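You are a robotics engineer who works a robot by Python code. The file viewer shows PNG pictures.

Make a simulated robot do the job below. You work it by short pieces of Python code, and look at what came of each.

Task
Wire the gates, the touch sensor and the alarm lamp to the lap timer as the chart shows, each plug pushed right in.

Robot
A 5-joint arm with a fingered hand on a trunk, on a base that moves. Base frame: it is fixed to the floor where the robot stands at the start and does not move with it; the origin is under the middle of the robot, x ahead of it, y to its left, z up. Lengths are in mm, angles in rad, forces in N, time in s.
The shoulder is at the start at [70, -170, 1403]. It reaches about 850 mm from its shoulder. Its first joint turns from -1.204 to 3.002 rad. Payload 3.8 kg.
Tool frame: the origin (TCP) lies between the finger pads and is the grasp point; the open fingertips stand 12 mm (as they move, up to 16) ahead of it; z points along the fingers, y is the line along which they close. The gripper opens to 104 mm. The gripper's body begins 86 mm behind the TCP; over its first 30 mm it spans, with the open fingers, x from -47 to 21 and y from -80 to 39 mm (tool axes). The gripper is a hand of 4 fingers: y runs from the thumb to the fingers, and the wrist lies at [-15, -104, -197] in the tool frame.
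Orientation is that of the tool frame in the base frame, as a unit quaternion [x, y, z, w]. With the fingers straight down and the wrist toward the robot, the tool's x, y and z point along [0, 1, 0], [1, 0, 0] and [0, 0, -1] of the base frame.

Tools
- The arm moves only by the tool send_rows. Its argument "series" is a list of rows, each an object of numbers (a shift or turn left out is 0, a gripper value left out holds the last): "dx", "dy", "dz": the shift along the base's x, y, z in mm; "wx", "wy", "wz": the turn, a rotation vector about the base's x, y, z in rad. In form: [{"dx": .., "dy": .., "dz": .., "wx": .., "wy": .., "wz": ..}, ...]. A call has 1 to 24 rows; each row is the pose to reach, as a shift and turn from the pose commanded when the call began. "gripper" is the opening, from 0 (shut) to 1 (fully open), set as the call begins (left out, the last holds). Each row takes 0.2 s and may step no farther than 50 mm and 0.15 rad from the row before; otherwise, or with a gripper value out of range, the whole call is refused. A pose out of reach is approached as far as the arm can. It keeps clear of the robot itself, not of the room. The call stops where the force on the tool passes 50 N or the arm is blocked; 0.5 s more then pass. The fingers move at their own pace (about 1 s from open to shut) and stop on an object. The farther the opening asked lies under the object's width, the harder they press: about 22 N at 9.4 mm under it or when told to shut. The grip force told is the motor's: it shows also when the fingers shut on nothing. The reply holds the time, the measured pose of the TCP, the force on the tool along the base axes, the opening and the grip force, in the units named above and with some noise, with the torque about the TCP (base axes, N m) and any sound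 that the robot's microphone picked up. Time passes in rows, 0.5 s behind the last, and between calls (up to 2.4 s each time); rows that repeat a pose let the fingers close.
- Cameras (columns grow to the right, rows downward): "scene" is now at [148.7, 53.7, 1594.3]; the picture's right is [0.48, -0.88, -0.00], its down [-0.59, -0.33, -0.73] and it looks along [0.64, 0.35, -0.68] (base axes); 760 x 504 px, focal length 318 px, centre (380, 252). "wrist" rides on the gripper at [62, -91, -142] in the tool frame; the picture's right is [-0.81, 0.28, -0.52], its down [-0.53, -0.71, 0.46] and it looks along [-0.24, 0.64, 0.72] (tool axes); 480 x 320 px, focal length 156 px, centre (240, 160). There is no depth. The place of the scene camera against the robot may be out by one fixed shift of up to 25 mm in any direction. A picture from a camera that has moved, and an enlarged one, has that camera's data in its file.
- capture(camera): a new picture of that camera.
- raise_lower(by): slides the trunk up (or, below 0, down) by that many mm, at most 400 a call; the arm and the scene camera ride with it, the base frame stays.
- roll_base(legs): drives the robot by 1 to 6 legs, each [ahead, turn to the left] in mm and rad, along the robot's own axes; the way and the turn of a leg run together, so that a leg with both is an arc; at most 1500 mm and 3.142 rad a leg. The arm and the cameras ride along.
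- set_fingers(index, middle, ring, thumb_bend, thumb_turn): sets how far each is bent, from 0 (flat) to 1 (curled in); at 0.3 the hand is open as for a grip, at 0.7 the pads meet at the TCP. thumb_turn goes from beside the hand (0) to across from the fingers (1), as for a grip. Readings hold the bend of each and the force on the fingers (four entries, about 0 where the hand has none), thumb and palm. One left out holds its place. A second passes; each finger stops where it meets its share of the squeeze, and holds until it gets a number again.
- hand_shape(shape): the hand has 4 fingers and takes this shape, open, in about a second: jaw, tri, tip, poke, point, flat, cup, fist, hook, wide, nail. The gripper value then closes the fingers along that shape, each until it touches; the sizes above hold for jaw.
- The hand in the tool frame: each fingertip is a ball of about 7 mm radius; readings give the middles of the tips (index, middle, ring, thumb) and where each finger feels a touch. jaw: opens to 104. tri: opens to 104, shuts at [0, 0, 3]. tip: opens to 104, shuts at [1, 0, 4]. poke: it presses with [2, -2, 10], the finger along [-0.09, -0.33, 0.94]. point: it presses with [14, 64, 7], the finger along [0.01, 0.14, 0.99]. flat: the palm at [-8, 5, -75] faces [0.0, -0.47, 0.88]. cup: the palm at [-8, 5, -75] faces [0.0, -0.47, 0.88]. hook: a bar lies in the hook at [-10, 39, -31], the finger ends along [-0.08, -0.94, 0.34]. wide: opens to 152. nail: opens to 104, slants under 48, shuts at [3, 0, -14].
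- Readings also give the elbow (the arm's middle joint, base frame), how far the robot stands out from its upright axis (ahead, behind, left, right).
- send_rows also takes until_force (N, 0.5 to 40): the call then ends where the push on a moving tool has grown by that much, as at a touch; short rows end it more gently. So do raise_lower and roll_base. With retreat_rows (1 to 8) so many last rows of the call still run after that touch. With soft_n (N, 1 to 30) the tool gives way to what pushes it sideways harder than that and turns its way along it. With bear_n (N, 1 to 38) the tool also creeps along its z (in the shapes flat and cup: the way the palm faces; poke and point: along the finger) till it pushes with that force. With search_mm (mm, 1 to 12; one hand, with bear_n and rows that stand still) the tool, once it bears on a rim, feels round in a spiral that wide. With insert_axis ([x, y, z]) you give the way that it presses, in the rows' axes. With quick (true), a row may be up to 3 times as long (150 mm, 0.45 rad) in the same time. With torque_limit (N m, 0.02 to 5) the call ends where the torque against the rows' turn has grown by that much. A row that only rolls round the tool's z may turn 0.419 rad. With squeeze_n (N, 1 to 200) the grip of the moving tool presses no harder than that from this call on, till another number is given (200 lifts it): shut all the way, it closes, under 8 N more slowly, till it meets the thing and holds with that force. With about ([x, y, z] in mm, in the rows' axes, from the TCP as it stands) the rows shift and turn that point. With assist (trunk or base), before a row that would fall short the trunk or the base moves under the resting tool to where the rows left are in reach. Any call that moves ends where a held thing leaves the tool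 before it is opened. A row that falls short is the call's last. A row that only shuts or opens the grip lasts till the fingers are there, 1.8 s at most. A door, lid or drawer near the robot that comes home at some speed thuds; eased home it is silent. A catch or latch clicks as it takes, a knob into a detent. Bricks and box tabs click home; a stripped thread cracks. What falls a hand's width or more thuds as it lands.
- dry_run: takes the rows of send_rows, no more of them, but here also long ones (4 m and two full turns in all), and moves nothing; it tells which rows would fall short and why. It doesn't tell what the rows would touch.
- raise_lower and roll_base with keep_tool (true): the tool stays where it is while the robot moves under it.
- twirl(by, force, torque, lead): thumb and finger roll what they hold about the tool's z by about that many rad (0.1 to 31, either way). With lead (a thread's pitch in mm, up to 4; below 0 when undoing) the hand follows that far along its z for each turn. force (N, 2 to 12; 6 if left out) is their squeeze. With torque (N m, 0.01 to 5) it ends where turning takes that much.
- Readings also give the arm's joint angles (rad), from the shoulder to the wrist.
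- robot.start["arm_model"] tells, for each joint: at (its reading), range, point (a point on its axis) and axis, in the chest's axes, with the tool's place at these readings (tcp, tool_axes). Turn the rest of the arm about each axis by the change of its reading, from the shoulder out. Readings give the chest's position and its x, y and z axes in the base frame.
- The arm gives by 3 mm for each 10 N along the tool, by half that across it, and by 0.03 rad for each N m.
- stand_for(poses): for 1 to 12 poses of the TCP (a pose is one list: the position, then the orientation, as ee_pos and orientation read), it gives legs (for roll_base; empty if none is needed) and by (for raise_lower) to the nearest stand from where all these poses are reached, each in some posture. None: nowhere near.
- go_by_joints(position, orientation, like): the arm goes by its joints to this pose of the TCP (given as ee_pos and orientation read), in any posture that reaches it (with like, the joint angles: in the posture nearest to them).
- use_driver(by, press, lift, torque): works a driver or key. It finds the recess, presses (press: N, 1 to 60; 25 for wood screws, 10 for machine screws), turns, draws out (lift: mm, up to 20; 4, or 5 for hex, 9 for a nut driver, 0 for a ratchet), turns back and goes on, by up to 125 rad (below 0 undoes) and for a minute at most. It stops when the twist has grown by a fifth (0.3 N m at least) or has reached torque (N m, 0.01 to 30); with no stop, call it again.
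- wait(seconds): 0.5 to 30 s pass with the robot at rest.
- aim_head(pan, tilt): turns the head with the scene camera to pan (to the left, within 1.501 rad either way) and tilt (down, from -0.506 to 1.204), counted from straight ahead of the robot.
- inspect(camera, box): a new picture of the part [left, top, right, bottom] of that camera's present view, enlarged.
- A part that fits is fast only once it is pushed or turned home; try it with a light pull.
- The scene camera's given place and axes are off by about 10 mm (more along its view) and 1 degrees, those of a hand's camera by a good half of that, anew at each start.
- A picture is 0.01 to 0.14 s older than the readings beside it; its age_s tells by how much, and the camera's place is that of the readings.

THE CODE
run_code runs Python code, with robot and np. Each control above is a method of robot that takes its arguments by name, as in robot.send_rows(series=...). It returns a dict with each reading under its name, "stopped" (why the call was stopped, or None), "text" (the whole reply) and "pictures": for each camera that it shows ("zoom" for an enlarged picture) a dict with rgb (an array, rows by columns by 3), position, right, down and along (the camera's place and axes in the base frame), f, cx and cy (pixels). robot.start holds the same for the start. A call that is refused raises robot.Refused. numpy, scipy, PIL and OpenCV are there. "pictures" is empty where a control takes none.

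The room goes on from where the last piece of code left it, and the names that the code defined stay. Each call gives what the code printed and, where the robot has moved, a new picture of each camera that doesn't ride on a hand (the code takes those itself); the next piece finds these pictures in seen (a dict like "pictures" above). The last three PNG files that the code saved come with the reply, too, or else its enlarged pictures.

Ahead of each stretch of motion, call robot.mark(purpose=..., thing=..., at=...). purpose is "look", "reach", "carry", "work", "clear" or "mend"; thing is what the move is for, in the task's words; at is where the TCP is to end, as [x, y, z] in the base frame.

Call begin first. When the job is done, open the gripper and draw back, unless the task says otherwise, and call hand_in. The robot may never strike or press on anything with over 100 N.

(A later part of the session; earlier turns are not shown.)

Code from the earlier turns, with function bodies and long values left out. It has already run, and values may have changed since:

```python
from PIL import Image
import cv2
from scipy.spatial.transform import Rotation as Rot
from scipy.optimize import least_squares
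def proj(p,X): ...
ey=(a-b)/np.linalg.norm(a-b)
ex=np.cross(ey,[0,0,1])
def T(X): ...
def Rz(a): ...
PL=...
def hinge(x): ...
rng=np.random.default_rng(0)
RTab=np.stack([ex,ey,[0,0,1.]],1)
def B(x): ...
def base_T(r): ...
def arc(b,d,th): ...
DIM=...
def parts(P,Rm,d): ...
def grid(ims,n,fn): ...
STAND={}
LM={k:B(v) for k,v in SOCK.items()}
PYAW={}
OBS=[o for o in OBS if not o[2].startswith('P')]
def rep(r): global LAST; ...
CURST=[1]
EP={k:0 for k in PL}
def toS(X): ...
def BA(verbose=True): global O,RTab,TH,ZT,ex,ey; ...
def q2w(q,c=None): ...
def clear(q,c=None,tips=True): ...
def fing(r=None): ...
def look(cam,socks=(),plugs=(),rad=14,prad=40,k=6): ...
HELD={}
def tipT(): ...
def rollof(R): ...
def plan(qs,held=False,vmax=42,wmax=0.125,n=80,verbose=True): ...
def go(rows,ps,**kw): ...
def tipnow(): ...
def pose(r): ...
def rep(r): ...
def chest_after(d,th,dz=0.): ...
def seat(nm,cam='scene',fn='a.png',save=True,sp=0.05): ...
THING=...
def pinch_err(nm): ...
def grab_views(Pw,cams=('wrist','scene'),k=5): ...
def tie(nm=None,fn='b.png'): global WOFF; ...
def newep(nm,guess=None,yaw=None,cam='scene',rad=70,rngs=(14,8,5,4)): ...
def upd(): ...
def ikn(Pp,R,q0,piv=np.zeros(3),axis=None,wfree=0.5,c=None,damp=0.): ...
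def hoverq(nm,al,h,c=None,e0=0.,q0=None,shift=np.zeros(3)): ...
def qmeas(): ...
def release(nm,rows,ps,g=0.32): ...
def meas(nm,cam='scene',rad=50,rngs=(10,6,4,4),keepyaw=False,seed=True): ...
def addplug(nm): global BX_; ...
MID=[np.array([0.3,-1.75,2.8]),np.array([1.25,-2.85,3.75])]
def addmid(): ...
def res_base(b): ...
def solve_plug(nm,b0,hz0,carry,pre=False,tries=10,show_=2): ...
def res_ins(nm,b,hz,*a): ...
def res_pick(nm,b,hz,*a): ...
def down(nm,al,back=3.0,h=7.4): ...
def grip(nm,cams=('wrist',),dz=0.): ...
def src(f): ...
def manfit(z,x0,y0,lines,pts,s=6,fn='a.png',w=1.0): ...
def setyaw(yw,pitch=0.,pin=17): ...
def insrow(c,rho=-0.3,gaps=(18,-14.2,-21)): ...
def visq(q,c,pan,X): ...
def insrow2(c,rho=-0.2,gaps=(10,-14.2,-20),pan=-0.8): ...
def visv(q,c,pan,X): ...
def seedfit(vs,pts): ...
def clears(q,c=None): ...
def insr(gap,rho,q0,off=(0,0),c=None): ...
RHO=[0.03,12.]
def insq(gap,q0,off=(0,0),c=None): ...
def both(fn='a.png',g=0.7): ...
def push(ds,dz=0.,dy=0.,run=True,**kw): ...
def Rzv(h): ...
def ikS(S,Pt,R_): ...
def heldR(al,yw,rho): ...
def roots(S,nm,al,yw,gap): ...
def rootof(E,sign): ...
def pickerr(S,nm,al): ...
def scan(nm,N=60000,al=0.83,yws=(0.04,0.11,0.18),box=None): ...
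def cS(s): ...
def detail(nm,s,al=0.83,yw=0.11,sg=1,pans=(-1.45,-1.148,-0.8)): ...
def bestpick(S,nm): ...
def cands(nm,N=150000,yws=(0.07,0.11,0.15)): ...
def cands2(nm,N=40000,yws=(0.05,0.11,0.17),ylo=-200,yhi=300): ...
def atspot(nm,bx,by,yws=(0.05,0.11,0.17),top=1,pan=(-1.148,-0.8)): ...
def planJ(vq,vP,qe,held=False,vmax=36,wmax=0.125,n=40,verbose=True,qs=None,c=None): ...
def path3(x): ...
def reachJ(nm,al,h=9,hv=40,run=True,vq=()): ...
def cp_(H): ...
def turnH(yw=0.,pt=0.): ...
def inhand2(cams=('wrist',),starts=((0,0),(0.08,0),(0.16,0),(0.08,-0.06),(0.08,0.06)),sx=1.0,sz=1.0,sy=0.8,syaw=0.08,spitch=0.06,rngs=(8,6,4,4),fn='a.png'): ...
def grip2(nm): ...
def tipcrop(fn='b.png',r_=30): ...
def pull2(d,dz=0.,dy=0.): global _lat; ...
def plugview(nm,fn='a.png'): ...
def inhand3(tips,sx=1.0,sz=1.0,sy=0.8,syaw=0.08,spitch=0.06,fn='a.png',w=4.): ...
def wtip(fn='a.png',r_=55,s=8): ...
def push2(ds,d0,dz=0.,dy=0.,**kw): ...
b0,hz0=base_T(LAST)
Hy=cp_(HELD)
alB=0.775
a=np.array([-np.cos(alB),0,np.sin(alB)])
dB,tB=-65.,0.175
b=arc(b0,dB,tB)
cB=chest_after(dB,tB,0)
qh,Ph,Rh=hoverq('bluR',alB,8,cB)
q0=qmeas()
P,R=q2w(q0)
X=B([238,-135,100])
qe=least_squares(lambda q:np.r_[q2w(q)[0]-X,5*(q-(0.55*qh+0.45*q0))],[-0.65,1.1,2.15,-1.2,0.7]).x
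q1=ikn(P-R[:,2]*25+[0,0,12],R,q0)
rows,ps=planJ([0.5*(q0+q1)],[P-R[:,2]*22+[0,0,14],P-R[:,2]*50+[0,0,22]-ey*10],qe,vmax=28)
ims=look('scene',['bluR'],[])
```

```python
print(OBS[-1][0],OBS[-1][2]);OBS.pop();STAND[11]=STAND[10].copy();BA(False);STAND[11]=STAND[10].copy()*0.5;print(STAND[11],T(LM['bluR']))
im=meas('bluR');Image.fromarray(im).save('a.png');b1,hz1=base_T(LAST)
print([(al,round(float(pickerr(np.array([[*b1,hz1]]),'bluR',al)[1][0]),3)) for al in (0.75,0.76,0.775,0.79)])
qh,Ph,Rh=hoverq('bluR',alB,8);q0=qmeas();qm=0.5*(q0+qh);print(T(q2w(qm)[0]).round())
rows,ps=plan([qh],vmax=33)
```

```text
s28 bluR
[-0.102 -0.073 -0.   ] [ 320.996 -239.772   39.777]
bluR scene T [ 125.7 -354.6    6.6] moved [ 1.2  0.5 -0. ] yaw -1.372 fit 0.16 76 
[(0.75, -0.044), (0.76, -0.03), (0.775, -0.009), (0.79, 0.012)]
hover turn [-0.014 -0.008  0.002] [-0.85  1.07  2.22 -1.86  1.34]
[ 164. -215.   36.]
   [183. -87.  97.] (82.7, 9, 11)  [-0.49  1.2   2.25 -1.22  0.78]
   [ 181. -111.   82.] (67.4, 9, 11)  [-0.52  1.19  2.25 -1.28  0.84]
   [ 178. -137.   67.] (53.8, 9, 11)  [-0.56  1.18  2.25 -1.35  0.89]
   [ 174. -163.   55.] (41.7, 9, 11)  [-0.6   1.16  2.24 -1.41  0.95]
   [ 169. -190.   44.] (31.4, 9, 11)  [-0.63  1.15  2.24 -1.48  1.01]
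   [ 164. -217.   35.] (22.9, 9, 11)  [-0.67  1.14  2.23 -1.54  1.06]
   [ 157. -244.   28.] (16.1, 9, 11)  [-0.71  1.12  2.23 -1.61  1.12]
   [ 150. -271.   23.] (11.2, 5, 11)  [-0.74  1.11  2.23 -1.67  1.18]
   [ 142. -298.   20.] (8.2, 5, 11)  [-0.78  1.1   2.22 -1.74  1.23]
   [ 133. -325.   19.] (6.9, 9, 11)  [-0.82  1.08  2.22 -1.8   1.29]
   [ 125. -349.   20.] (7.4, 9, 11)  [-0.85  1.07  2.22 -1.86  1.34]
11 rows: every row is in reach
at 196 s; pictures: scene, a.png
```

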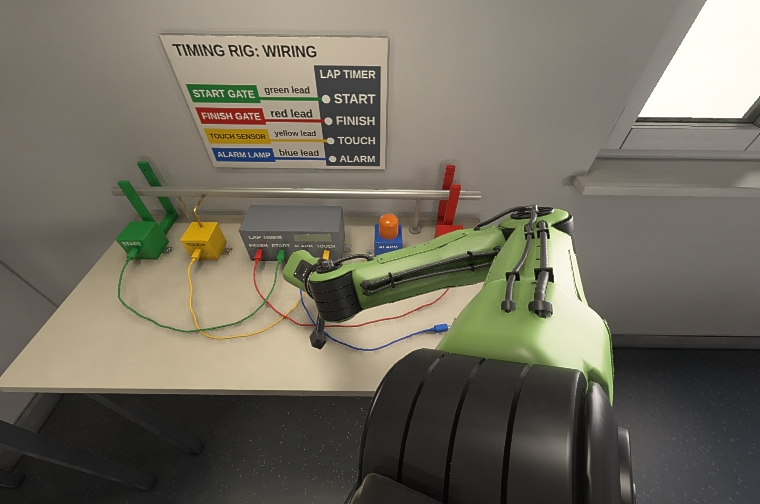

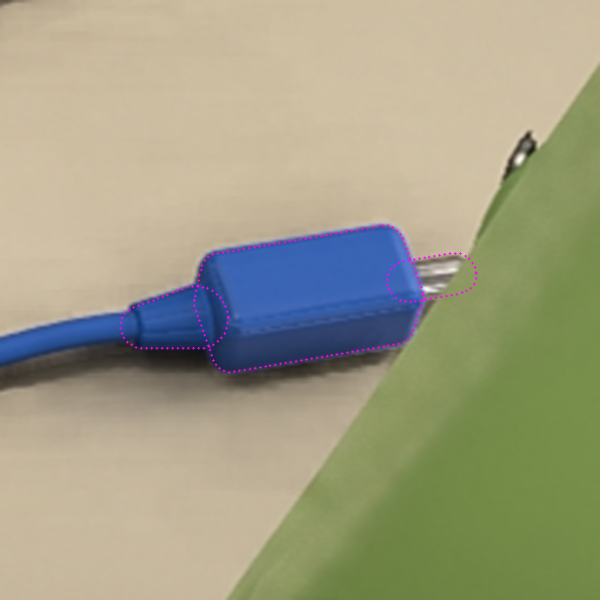

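```python
def qat(X,qr): return least_squares(lambda q:np.r_[q2w(q)[0]-B(X),8*(q-qr),200*hinge(-1.85-q[3]),200*hinge(q[2]-2.35),200*hinge(-1.0-q[0])],qr).x
alB=0.78;qh,Ph,Rh=hoverq('bluR',alB,8)
qa=qat([165,-220,70],0.55*q0+0.45*qh);qb=qat([127,-345,52],0.1*q0+0.9*qh);print(qa.round(2),qb.round(2))
rows,ps=plan([qa,qb,qh],vmax=33)
for P,R in ps[-4:]: print(T(P).round(),(RTab.T@R[:,1]).round(2))
```

```text
hover turn [-0.011 -0.006  0.001] [-0.85  1.07  2.22 -1.86  1.34]
[-0.69  1.22  2.32 -1.66  1.  ] [-0.98  1.24  2.32 -1.85  1.2 ]
   [183. -87.  97.] (82.7, 9, 11)  [-0.49  1.2   2.25 -1.22  0.78]
   [ 179. -126.   82.] (68.5, 9, 11)  [-0.55  1.21  2.27 -1.34  0.85]
   [ 173. -165.   70.] (57.1, 9, 11)  [-0.61  1.21  2.28 -1.46  0.91]
   [ 166. -203.   60.] (48.4, 5, 11)  [-0.68  1.22  2.29 -1.55  0.98]
   [ 158. -237.   54.] (41.1, 5, 11)  [-0.74  1.21  2.3  -1.64  1.04]
   [ 150. -269.   48.] (35.9, 5, 11)  [-0.79  1.21  2.3  -1.7   1.1 ]
   [ 143. -296.   44.] (31.8, 5, 11)  [-0.84  1.19  2.29 -1.76  1.15]
   [ 137. -318.   40.] (27.9, 5, 11)  [-0.87  1.18  2.28 -1.8   1.2 ]
   [ 131. -335.   35.] (23.0, 5, 11)  [-0.88  1.15  2.27 -1.83  1.25]
   [ 127. -346.   28.] (16.2, 5, 11)  [-0.87  1.11  2.24 -1.85  1.3 ]
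   [ 125. -349.   20.] (7.4, 9, 11)  [-0.85  1.07  2.22 -1.86  1.34]
11 rows: every row is in reach
[ 139. -311.   42.] [ 0.9   0.44 -0.06]
[ 131. -338.   34.] [ 0.94  0.33 -0.04]
[ 126. -348.   25.] [ 0.97  0.24 -0.01]
[ 125. -349.   20.] [0.98 0.2  0.  ]
at 196 s; pictures: scene
```

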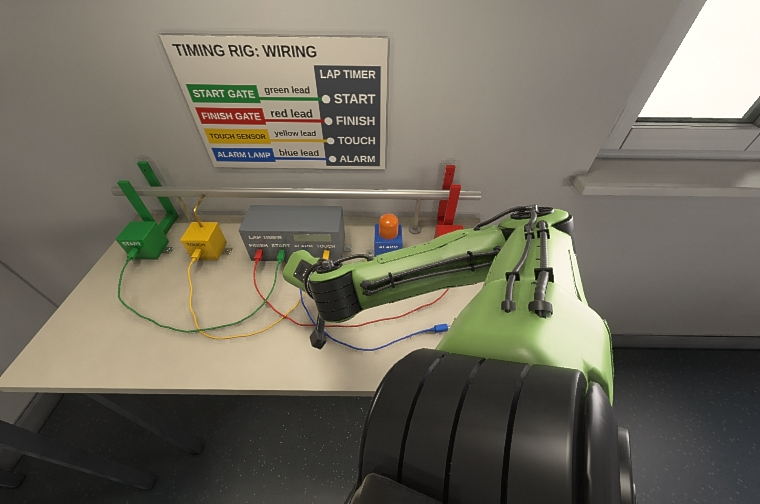

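```python
robot.mark(purpose='reach',thing=THING['bluR'],at=(Ph-[0,0,8]).tolist());r=go(rows,ps);fing();pinch_err('bluR');plugview('bluR')
k=f"PbluR{EP['bluR']}";zHov=grab_views(toS(LM[k])-Rz(PYAW[k])[:,0]*12,('wrist',),6)[0];PHov=(toS(LM[k])+Rz(PYAW[k])[:,0]*14.55,Rz(PYAW[k]))
```

```text
t 198.2 stop None | T [ 124.7 -350.8   20.4] F [ 0.3  0.7 -0.4] w 31.6 gf 0.0 q [-0.853  1.072  2.222 -1.866  1.344] base [-387.339 -270.108    1.145] hz 436.2
    ["joints allow a turn about the tool's z of: [0.0, 0.0]"]
   err T [-0.13 -2.08  0.89] [ 0.    -0.001 -0.002]
   tips [[0.3, 22.9, 3.5], [-7.9, -3.1, -47.7], [-25.4, -7.6, -56.2], [-0.2, -23.6, 2.9]] bend [0.57, 0.93, 0.95, 0.57, 1.0] ff [0.0, 0.0, 0.0, 0.0, 0.1, 0.0]
   pinch in plug frame [-0.98 -0.54 10.89] pinch line [0.001 1.    0.005]
at 198 s; pictures: scene, a.png
```

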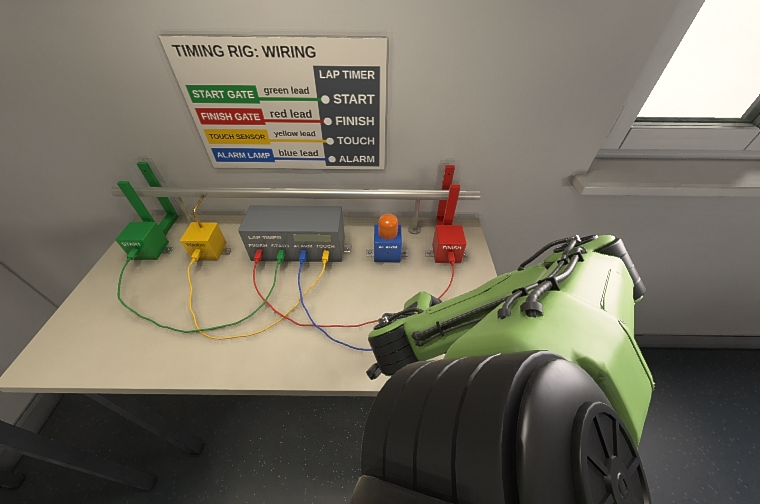

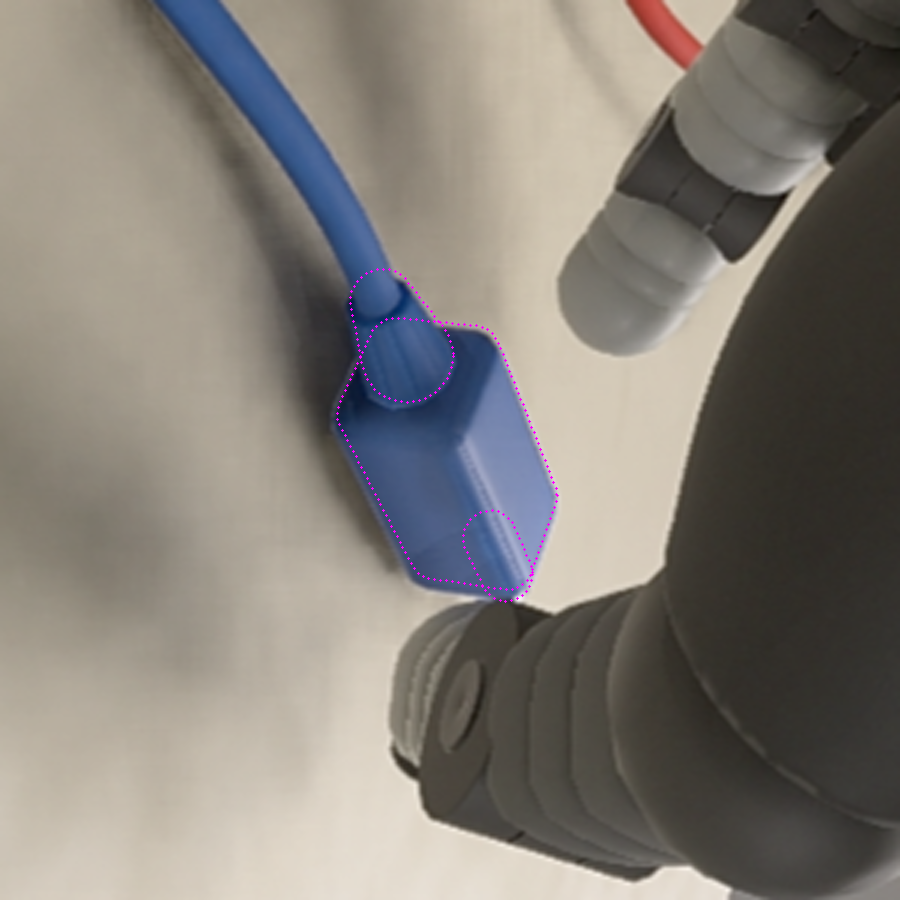

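```python
ims=look('scene',['bluR'],[]);BA(False);print(STAND[11])
for n in ('redL','grnR','bluL','yelR'): seat(n,save=False)
down('bluR',alB,back=4.5,h=7.6);vs=grip2('bluR')
```

```text
s29 bluR off px [0.1 0.3] [15.0, 10.0, 45.0, 111.0] 
[-0.165 -0.119 -0.   ]
redL gap -0.60 y,z [-0.13 -0.01] roll,pitch,yaw [ 1.563 -0.032 -0.012] 0.24 71
grnR gap -0.22 y,z [-0.09 -0.  ] roll,pitch,yaw [-0.097 -0.014  0.001] 0.25 70
bluL gap 0.32 y,z [-0.04 -0.  ] roll,pitch,yaw [ 1.313 -0.038 -0.005] 0.2 68
yelR gap -1.17 y,z [0.03 0.  ] roll,pitch,yaw [ 0.514 -0.076 -0.013] 0.26 66
t 199.4 stop None | T [ 124.3 -347.8   10.3] F [ 0.3  0.3 -1.1] w 31.6 gf 0.1 q [-0.843  1.052  2.203 -1.827  1.342] base [-387.317 -270.112    1.145] hz 436.2
    ["joints allow a turn about the tool's z of: [0.0, 0.0]"]
   err T [-0.23 -0.42 -0.38] [ 0.002 -0.002 -0.002]
   tips [[0.3, 22.9, 3.5], [-7.9, -3.1, -47.7], [-25.4, -7.6, -56.2], [-0.2, -23.6, 2.9]] bend [0.57, 0.93, 0.95, 0.57, 1.0] ff [0.1, 0.0, 0.0, 0.0, 0.1, 0.1]
   pinch in plug frame [-4.13 -0.3   0.61] pinch line [ 0.004  1.    -0.004]
t 201.4 stop None | T [ 124.2 -347.7   10.2] F [-0.2  0.5 -0.4] w 7.4 gf 21.6 q [-0.843  1.052  2.203 -1.827  1.344] base [-387.317 -270.112    1.145] hz 436.2
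    ['mean force: [-0.18, 0.12, 0.11]', 'touch: [[1.6, 4.2, 4.4], -, -, [-0.3, -9.7, 2.4]]', "joints allow a turn about the tool's z of: [0.0, 0.0]"]
   tips [[0.9, 7.8, 4.7], [-7.9, -3.5, -55.3], [-25.3, -7.4, -63.3], [0.0, -14.6, 1.2]] bend [0.69, 0.98, 1.0, 0.64, 1.0] ff [22.1, 0.0, 0.0, 0.0, 21.9, 0.0]
   pinch in plug frame [-4.25 -0.35  0.57] pinch line [ 0.004  1.    -0.004]
    [ 0.03 -3.47 -0.19 -0.   -0.01  0.02] 0.26 49
    [ 0.07 -3.46 -0.11 -0.01 -0.01  0.02] 0.2 50
    [ 0.2  -3.17 -0.02  0.04 -0.02  0.04] 0.42 44
    [ 0.22 -3.27 -0.18  0.01 -0.02  0.03] 0.32 50
    [-0.04 -3.48 -0.1   0.01 -0.01  0.02] 0.15 50
inhand dx [-0.04 -3.48 -0.1 ] [ 0.008 -0.006  0.021] [0. 0. 0.] fit 0.15 50 | pinch in plug [-19.9   0.3   1.3] axis tool [-0.73   0.025  0.683] axis T [ 0.218 -0.976  0.007]
at 201 s; pictures: scene, a.png
```

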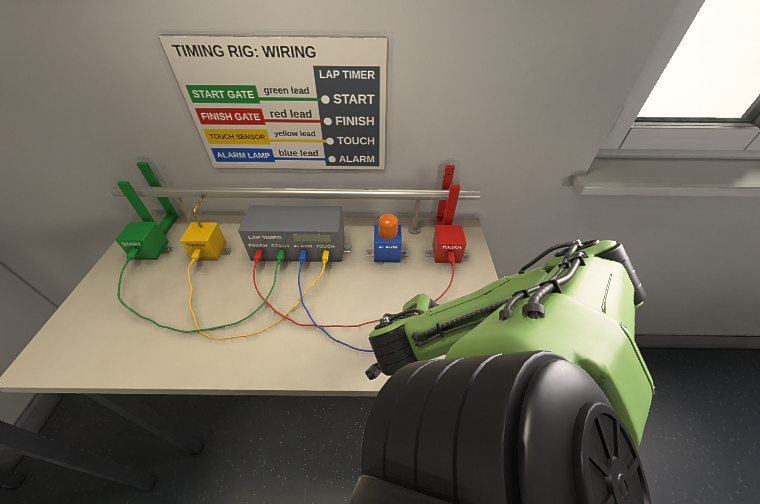

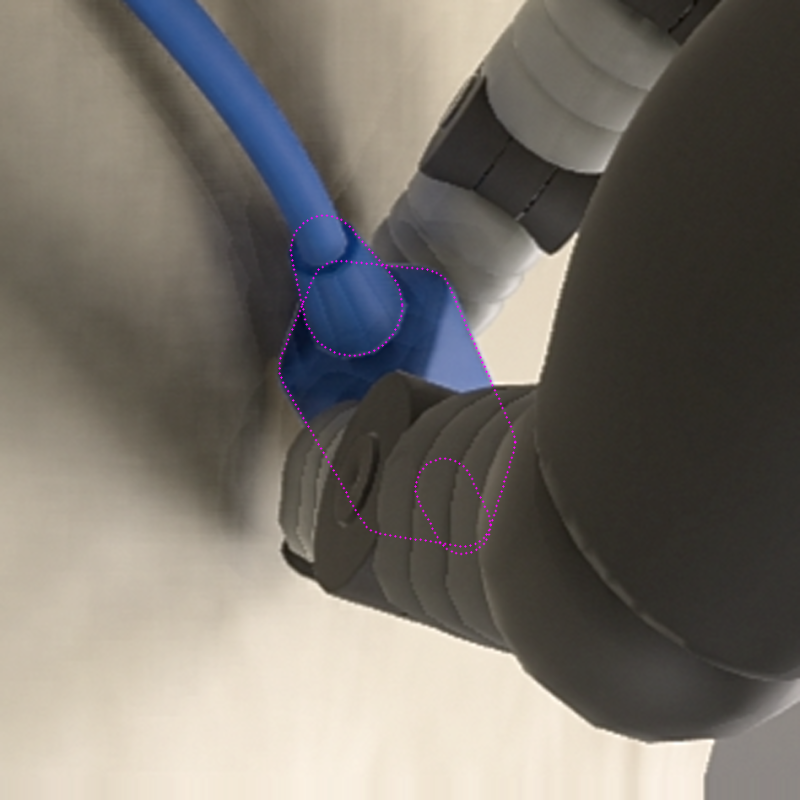

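```python
a=HELD['R'][:,0];RHO[:]=[-0.25,4]
for dz in (130,150,165):
    c=chest_after(0,0,dz);qf=insq(10,np.array([-0.6,1.0,1.45,-0.3,0.05]),c=c);qd=insq(-10,qf,c=c);q2_=insq(-19,qd,c=c);print(dz,qf.round(2),[round(rollof(q2w(q,c)[1]),2) for q in (qf,qd,q2_)],q2_.round(2),visq(qf,c,-1.148,B([311,-240,40])),clears(qd,c))
    def f(q):
        P,R=q2w(q,c);tip=P+R@tipT();t_=T(tip);v=np.delete(visv(q,c,-1.148,tip),[5,9]);return np.r_[hinge(0.5-v)/1.0,(q-qf)/0.3,hinge(t_[0]-288)/5,hinge(42-t_[2])/5,(t_[1]+240)/60]
    s=min((least_squares(f,qf+rng.normal(0,0.15,5),max_nfev=30) for k in range(5)),key=lambda s:s.cost);P,R=q2w(s.x,c);print('     ',round(s.cost,1),s.x.round(2),T(P+R@tipT()).round(),(RTab.T@R@a).round(2),round(rollof(R),2),visq(s.x,c,-1.148,P+R@tipT()))
    if dz==150: qv=s.x
```

```text
130 [-0.63  1.01  1.49 -0.32  0.1 ] [-0.24, -0.18, -0.15] [-0.57  1.01  1.34 -0.14  0.13] (-13.9, 0) []
      2.1 [-0.72  1.08  1.69 -0.51 -0.41] [ 288. -216.   76.] [0.89 0.44 0.12] -0.65 (0.4, 0)
150 [-0.57  0.94  1.4  -0.24  0.03] [-0.21, -0.14, -0.1] [-0.5   0.93  1.24 -0.04  0.06] (-11.7, 2) []
      0.4 [-0.63  0.94  1.48 -0.26 -0.22] [ 288. -235.   42.] [0.97 0.22 0.06] -0.36 (0.5, 2)
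165 [-0.52  0.88  1.33 -0.17 -0.02] [-0.18, -0.1, -0.06] [-0.45  0.88  1.14  0.05  0.02] (-10.4, 2) []
      0.3 [-0.59  0.89  1.39 -0.15 -0.24] [ 288. -234.   42.] [0.97 0.22 0.06] -0.3 (0.5, 2)
at 201 s; pictures: none, as the robot has not moved
```

```python
robot.mark(purpose='carry',thing=THING['bluR'],at=(toS(LM['bluR'])-ex*22).tolist())
r=rep(robot.raise_lower(by=150));fing();addmid();vs=inhand2(starts=((0,0),(0.06,0),(-0.05,0)))
ims=look('scene',['bluR'],[]);BA(False);print(STAND[11]);print(T(q2w(qv)[0]).round())
rows,ps=plan([qv],held=True,vmax=36)
```

```text
t 203.7 stop None | T [ 125.3 -347.8  160. ] F [ 0.  -0.7 -0.4] w 7.4 gf 22.1 q [-0.845  1.056  2.208 -1.831  1.342] base [-385.345 -269.33     1.145] hz 583.2
    ['touch: [[1.1, 4.7, 3.8], -, -, [0.4, -9.5, 2.1]]']
   tips [[0.9, 7.8, 4.7], [-7.2, -2.2, -58.3], [-24.2, -4.3, -64.2], [0.0, -14.6, 1.2]] bend [0.68, 1.0, 1.0, 0.64, 1.0] ff [22.1, 0.1, 0.1, 0.0, 22.1, 0.0]
    [0.02 0.03 0.04 0.03 0.02 0.02] 0.28 52
    [ 0.02  0.05  0.03 -0.03  0.01  0.02] 0.18 51
    [ 0.13 -0.15  0.12  0.04  0.02  0.01] 0.24 53
inhand dx [0.02 0.05 0.03] [-0.035  0.011  0.018] [0. 0. 0.] fit 0.18 51 | pinch in plug [-20.    0.2   1.3] axis tool [-0.722  0.043  0.691] axis T [ 0.24  -0.971 -0.001]
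s30 bluR off px [-0.  -0.3] [13.0, 8.0, 48.0, 116.0] 
[-0.101 -0.093 -0.   ]
[ 258. -237.   39.]
   [ 125. -348.  160.] (147.9, 9, 11) 149.8 [-0.85  1.06  2.2  -1.83  1.34]
   [ 139. -337.  138.] (125.3, 5, 11) 128.4 [-0.83  1.05  2.13 -1.67  1.19]
   [ 153. -326.  119.] (104.5, 5, 11) 108.9 [-0.8   1.03  2.06 -1.51  1.03]
   [ 168. -315.  101.] (85.9, 5, 11) 91.2 [-0.78  1.02  1.98 -1.35  0.87]
   [ 183. -304.   85.] (69.7, 5, 11) 75.5 [-0.76  1.01  1.91 -1.19  0.71]
   [ 197. -293.   72.] (55.7, 5, 11) 61.8 [-0.74  1.    1.84 -1.03  0.55]
   [ 211. -281.   61.] (44.0, 5, 11) 50.4 [-0.72  0.98  1.76 -0.87  0.4 ]
   [ 225. -270.   51.] (34.8, 5, 11) 41.5 [-0.69  0.97  1.69 -0.71  0.24]
   [ 238. -258.   45.] (28.1, 5, 11) 35.2 [-0.67  0.96  1.62 -0.55  0.08]
   [ 249. -247.   40.] (23.9, 5, 11) 31.7 [-0.65  0.95  1.54 -0.39 -0.08]
   [ 258. -237.   39.] (22.4, 5, 11) 30.0 [-0.63  0.94  1.48 -0.26 -0.22]
15 rows: every row is in reach
at 204 s; pictures: scene, a.png
```

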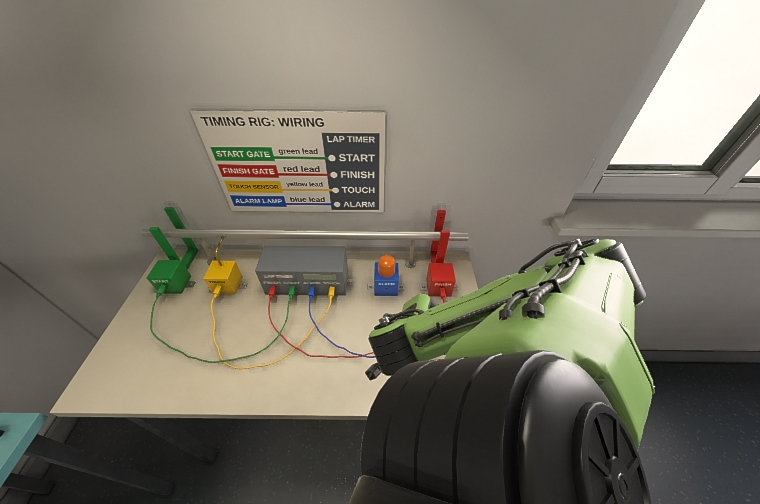

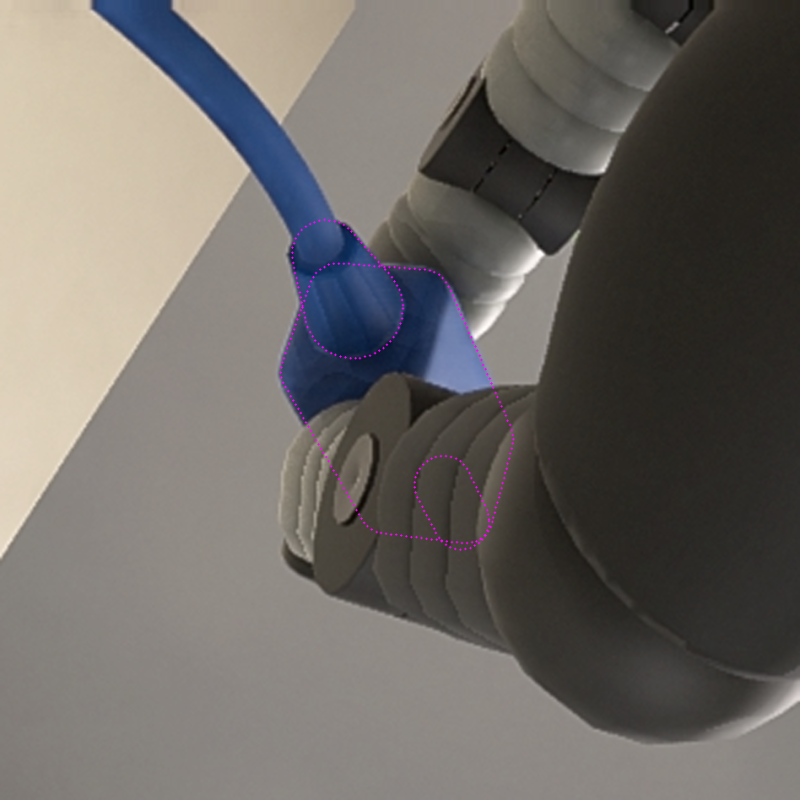

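```python
Pv,Rv=q2w(qv);qv2=ikn(Pv+[0,0,5]-ey*3,Rv,qv);rows,ps=plan([qv2],held=True,vmax=36,verbose=False)
r=go(rows,ps);fing();addmid();tipnow();vs=both()
```

```text
15 rows: every row is in reach
t 207.1 stop None | T [ 257.  -238.9   44.4] F [ 0.1  0.3 -1. ] w 7.4 gf 21.7 q [-0.66   0.969  1.501 -0.264 -0.173] base [-385.713 -269.392    1.145] hz 583.2
    ['touch: [[1.7, 3.3, 3.7], -, -, [1.1, -9.7, 2.3]]', "joints allow a turn about the tool's z of: [0.0, 0.0]"]
   err T [-0.97  0.77  0.46] [ 0.002  0.004 -0.002]
   tips [[0.9, 7.8, 4.7], [-7.2, -2.2, -58.3], [-24.2, -4.3, -64.2], [0.6, -14.1, 2.3]] bend [0.69, 1.0, 1.0, 0.64, 1.0] ff [21.7, 0.0, 0.1, 0.0, 21.7, 0.0]
   tip rel socket [-32.13   3.52   3.37] axis [0.229 0.03 ]
at 207 s; pictures: scene, a.png
```

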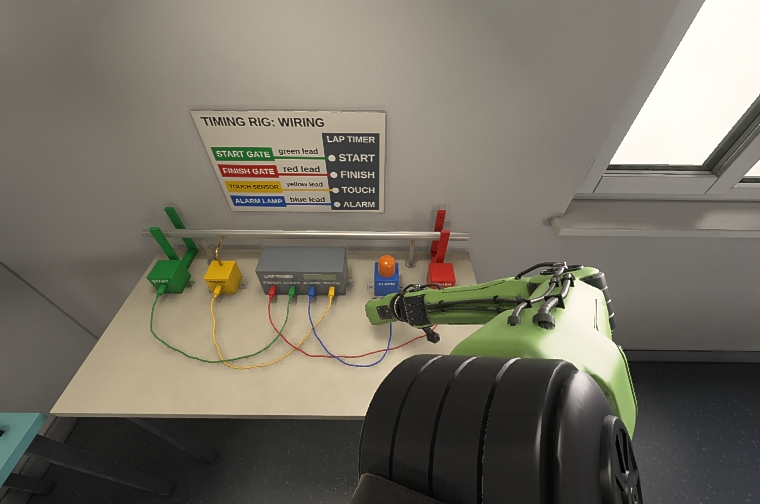

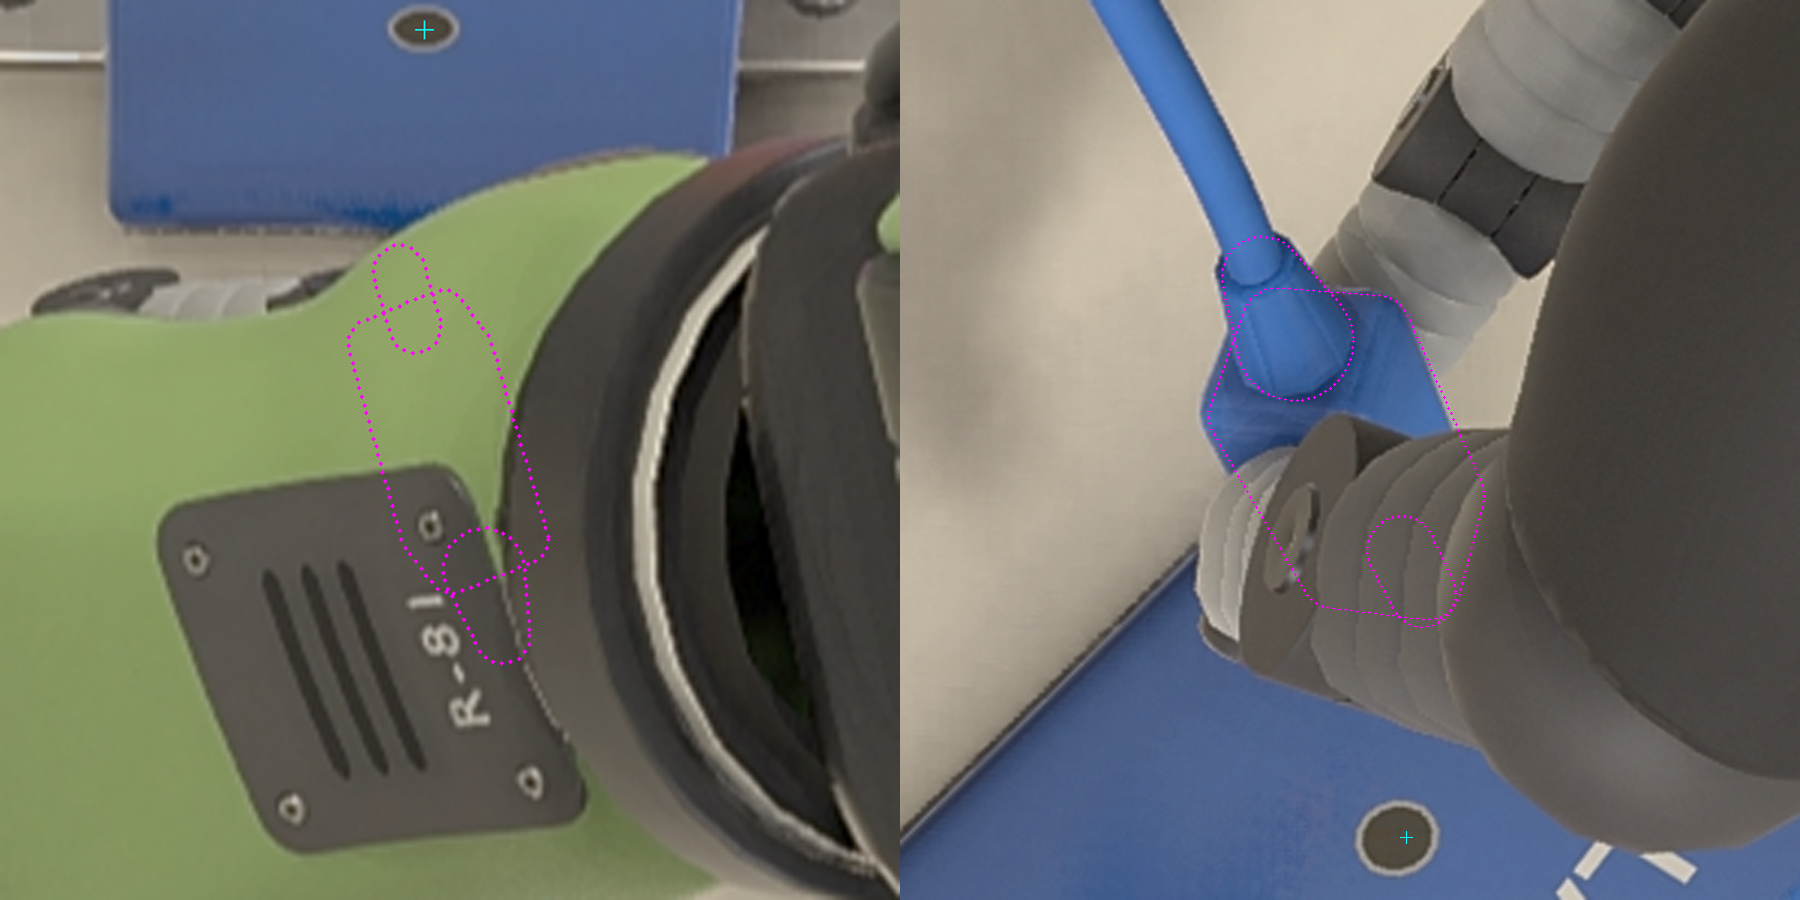

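```python
tie();p,R=pose(LAST);zN=grab_views(p+R@(HELD['P']-HELD['R'][:,0]*27),('wrist',),6)[0]
def big(z,X,r_=75,s=6,g=0.6):
    u=proj(z,X);x0,y0=int(u[0]-r_),int(u[1]-r_);im=z['rgb'][y0:y0+2*r_,x0:x0+2*r_].astype(float);im=(255*np.clip(im/np.percentile(im[...,2],97),0,1)**g).astype(np.uint8);return cv2.resize(im,None,fx=s,fy=s,interpolation=cv2.INTER_CUBIC),(x0,y0)
i1,o1=big(zHov,PHov[0]-PHov[1][:,0]*28);i2,o2=big(zN,p+R@(HELD['P']-HELD['R'][:,0]*28));print(o1,o2);Image.fromarray(np.hstack([i1,i2])).save('a.png')
```

```text
tie bluR score 39.7 shift T [0.08 0.54 0.68] 
(163, 80) (158, 83)
at 207 s; pictures: b.png, a.png
```

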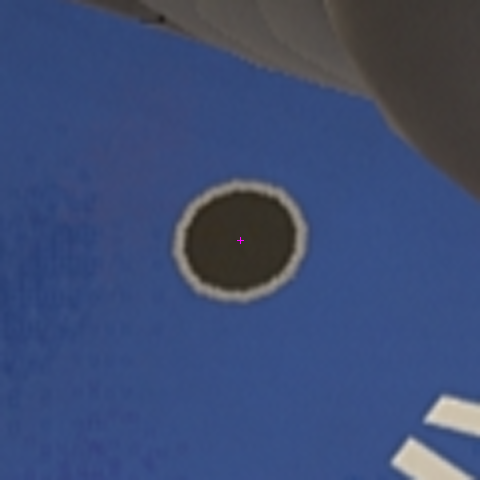

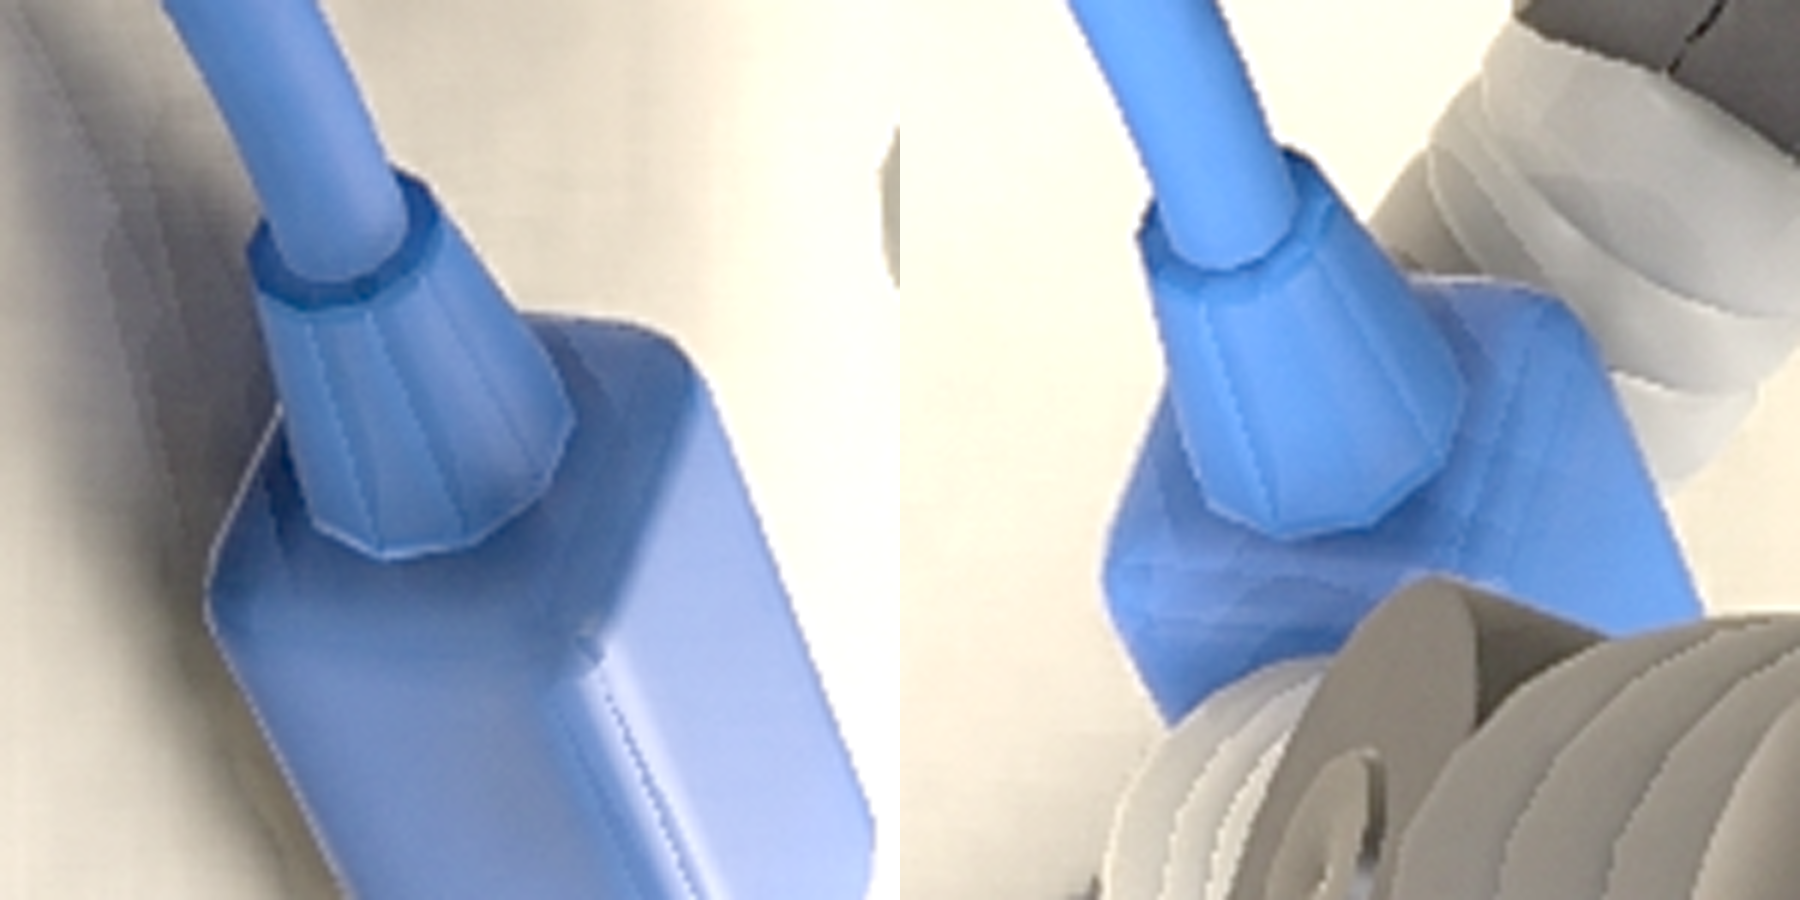

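```python
def mk(o,pts): return (np.array(pts,float)+.5)/6+np.array(o)
EH=mk(o1,[(248,250),(260,291),(306,314),(367,307),(418,272),(441,221)]);BH=mk(o1,[(315,523),(382,557),(468,545),(543,492),(577,420)])
EN=mk(o2,[(237,237),(252,281),(300,303),(363,293),(414,250),(430,192)]);BN=mk(o2,[(305,503),(379,539),(470,527),(544,465),(568,385)])
LH=[mk(o1,l) for l in ([(715,405),(870,805)],[(215,630),(345,885)],[(540,313),(630,320)],[(270,425),(212,560)])]
LN=[mk(o2,l) for l in ([(700,360),(800,605)],[(215,625),(268,718)],[(530,275),(620,279)],[(260,395),(210,530)])]
def resid(z,Pw,Rw,m,E,Bv,Ls,sg):
    xe,re,rb,ph,Wd=m;o=[]
    for k_,u in enumerate(E): t=ph+sg*k_*np.pi/5;o+=list(proj(z,Pw+Rw@[xe,re*np.cos(t),re*np.sin(t)])-u)
    for k_,u in enumerate(Bv): t=ph+sg*(k_+1)*np.pi/5;o+=list(proj(z,Pw+Rw@[-29.1,rb*np.cos(t),rb*np.sin(t)])-u)
    body=parts(Pw,Rw,dict(DIM['blu'],W=Wd))[0];U=np.array([proj(z,c) for c in body[0]]);rr=np.array([z['f']*2.6/((c-z['position'])@z['along']) for c in body[0]]);cen=U.mean(0)
    for a_,b_ in Ls:
        n=np.array([b_[1]-a_[1],a_[0]-b_[0]]);n/=np.linalg.norm(n);n=n if n@(a_-cen)>0 else -n;v=U@n+rr;i=np.argsort(-v)[:2];t=np.array([-n[1],n[0]]);t0=U[i]@t
        for u in (a_,b_): o.append(u@n-(v[i[0]]+(v[i[1]]-v[i[0]])*((u@t-t0[0])/(t0[1]-t0[0]))))
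    return np.array(o)
fH=lambda x,sg:np.r_[resid(zHov,PHov[0]+x[5:8],PHov[1]@Rot.from_rotvec(x[8:11]).as_matrix(),x[:5],EH,BH,LH,sg)/0.4,x[5:8]/0.8,x[8:11]/[0.02,0.006,0.008]]
sH,sg=min(((least_squares(fH,[-39.5,3,4.5,ph,13.25,0,0,0,0,0,0],args=(sg,)),sg) for sg in (1,-1) for ph in (0,1.5,3,4.5)),key=lambda a:a[0].cost);print(sH.cost,sg,sH.x.round(3));rH=fH(sH.x,sg)[:30]*0.4;print(rH.round(1))
P0,R0_=HELD['P'].copy(),HELD['R'].copy();mid=np.mean(MID[-3:],0)
def loc(x): Rl=R0_@Rot.from_rotvec(x[3:6]).as_matrix();return P0-R0_[:,0]*19+R0_@x[:3]+Rl[:,0]*19,Rl
def fN(x):
    Pl,Rl=loc(x);return np.r_[(resid(zN,p+R@Pl,R@Rl,sH.x[:5],EN,BN,LN,sg)-0.7*rH)/0.45,(mid-Pl)@Rl[:,1]/0.8,x[0]/0.8,x[2]/1.0]
sN=least_squares(fN,np.zeros(6),loss='soft_l1',f_scale=1.5);print(sN.x.round(3),np.sqrt(np.diag(np.linalg.inv(sN.jac.T@sN.jac))).round(3),fN(sN.x).round(1))
Hk=cp_(HELD);tipnow();HELD['P'],HELD['R']=loc(sN.x);print(HELD['R'][:,0].round(3));tipnow();vs=both()
```

```text
6.313134360238986 -1 [-39.004  -2.991  -4.465   1.278  13.595  -0.365  -0.447  -0.264  -0.      0.001  -0.01 ]
[-0.1  0.   0.   0.3 -0.   0.  -0.1 -0.2  0.  -0.3  0.   0.2  0.1  0.2 -0.1  0.   0.2  0.1  0.1  0.2 -0.3  0.4  0.1  0.1  0.3  0.2 -0.6 -0.3  0.3 -0.4]
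[ 0.163  0.353 -0.799 -0.017  0.001 -0.032] [0.418 0.264 0.211 0.009 0.004 0.005] [-0.7 -0.1 -0.1 -0.5  0.4 -0.6  0.  -0.8 -0.6  0.7  0.5  2.5  1.8  1.2  0.9 -0.2 -0.2 -1.7 -0.9 -0.3  0.3  1.1 -0.5 -0.6 -0.  -0.8  0.1  0.  -1.7 -0.2 -0.2
  0.2 -0.8]
   tip rel socket [-32.05   4.06   4.05] axis [0.229 0.03 ]
[-0.723  0.011  0.691]
   tip rel socket [-31.7    3.28   3.52] axis [0.199 0.042]
at 207 s; pictures: a.png
```

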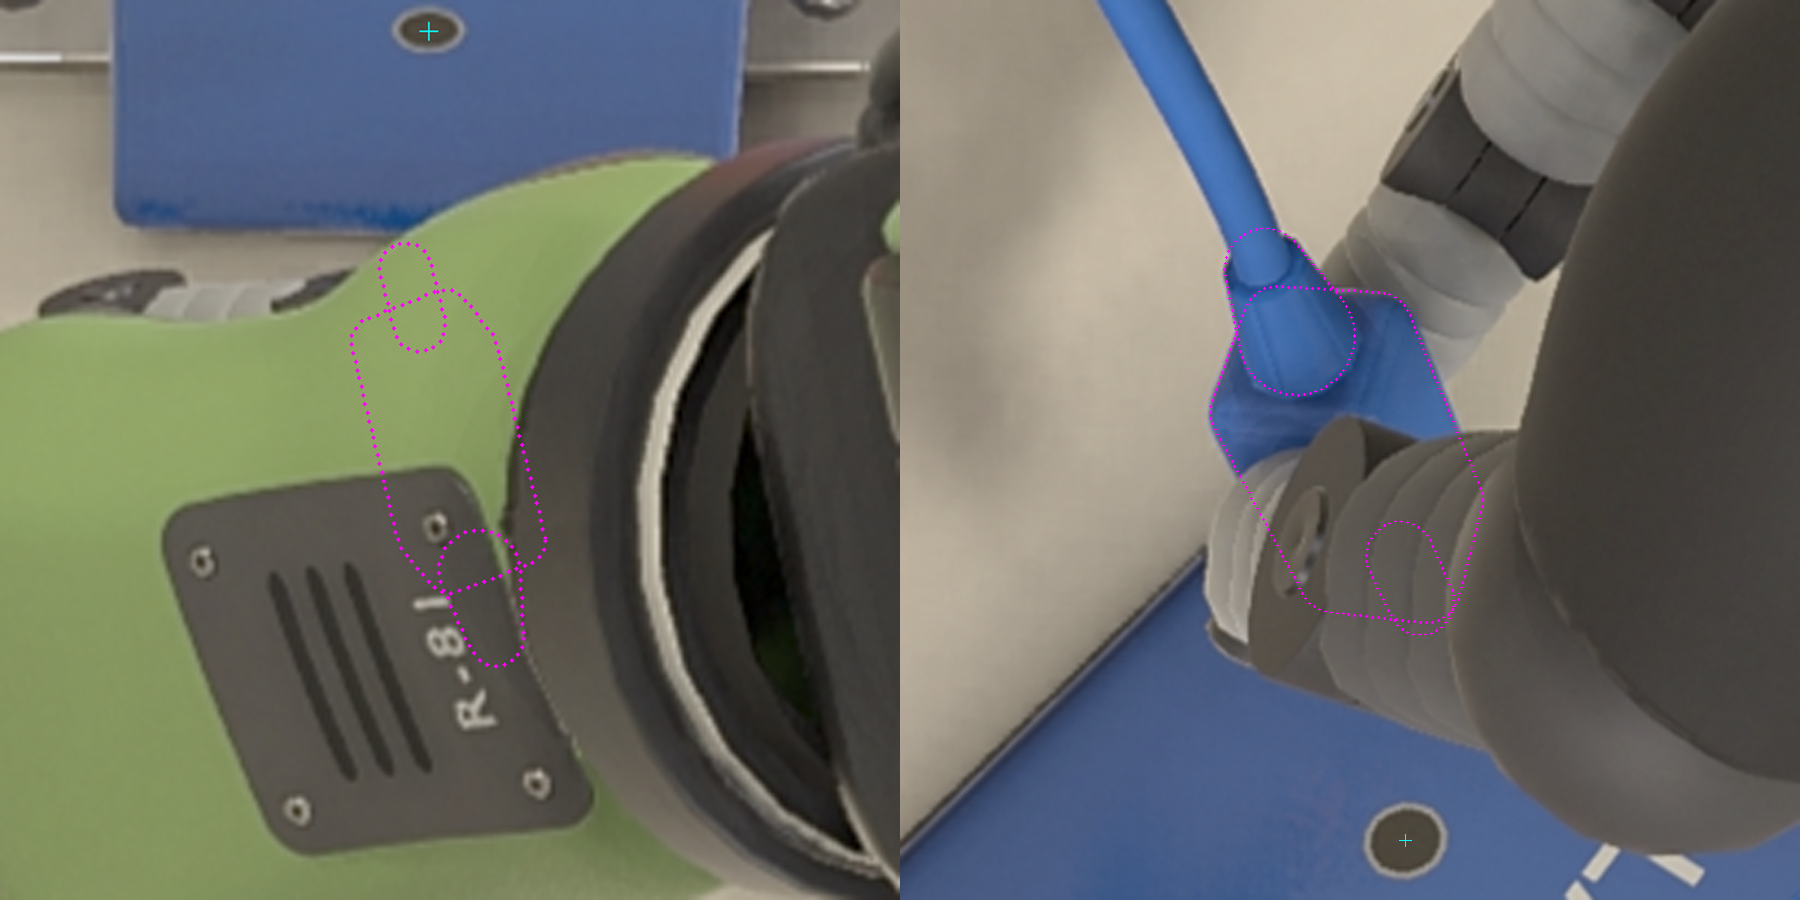

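```python
RHO[:]=[-0.2,10.];q=qmeas();qe=insq(20,insq(28,q));print(qe.round(2),rollof(q2w(qe)[1]))
rows,ps=planJ([],[],qe,held=True,vmax=8,wmax=0.08,verbose=False)
r=go(rows,ps,until_force=4);fing();addmid();tipnow();tie();tipnow();vs=both()
p,R=pose(LAST);zN2=grab_views(p+R@(HELD['P']-HELD['R'][:,0]*27),('wrist',),6)[0];i3,o3=big(zN2,p+R@(HELD['P']-HELD['R'][:,0]*28))
m=sH.x[:5]
for k_ in range(6):
    for xa,rr_,kk in ((m[0],m[1],k_),(-29.1,m[2],k_+1)):
        t=m[3]+sg*kk*np.pi/5;u=(proj(zN2,p+R@(HELD['P']+HELD['R']@[xa,rr_*np.cos(t),rr_*np.sin(t)]))-o3)*6-.5;cv2.drawMarker(i3,(int(u[0]),int(u[1])),(255,0,0),cv2.MARKER_CROSS,9,1)
Image.fromarray(i3).save('c.png')
```

```text
[-0.6   0.95  1.47 -0.32  0.01] -0.2602144546790527
end mismatch 0.0 max dq 0.0 min clear (28.0, 5, 11)
5 rows: every row is in reach
t 208.6 stop None | T [ 268.4 -235.3   43. ] F [-0.9 -0.4 -0.2] w 7.4 gf 21.9 q [-0.6    0.949  1.473 -0.326  0.01 ] base [-385.581 -269.34     1.145] hz 583.2
    ['touch: [[0.8, 4.7, 4.0], -, -, [1.6, -10.1, 1.9]]', "joints allow a turn about the tool's z of: [0.0, 0.0]"]
   err T [-0.78  0.23 -0.3 ] [-0.002  0.001 -0.001]
   tips [[0.9, 7.8, 4.7], [-7.2, -2.2, -58.3], [-24.2, -4.3, -64.2], [0.6, -14.1, 2.3]] bend [0.69, 1.0, 1.0, 0.64, 1.0] ff [21.7, 0.1, 0.0, 0.1, 21.6, 0.1]
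   tip rel socket [-20.78   0.18  -0.32] axis [-0.001 -0.001]
   tie bluR score 10.4 shift T [ 0.29 -0.12  0.54] 
   tip rel socket [-20.49   0.06   0.22] axis [-0.001 -0.001]
at 209 s; pictures: scene, b.png, a.png, c.png
```

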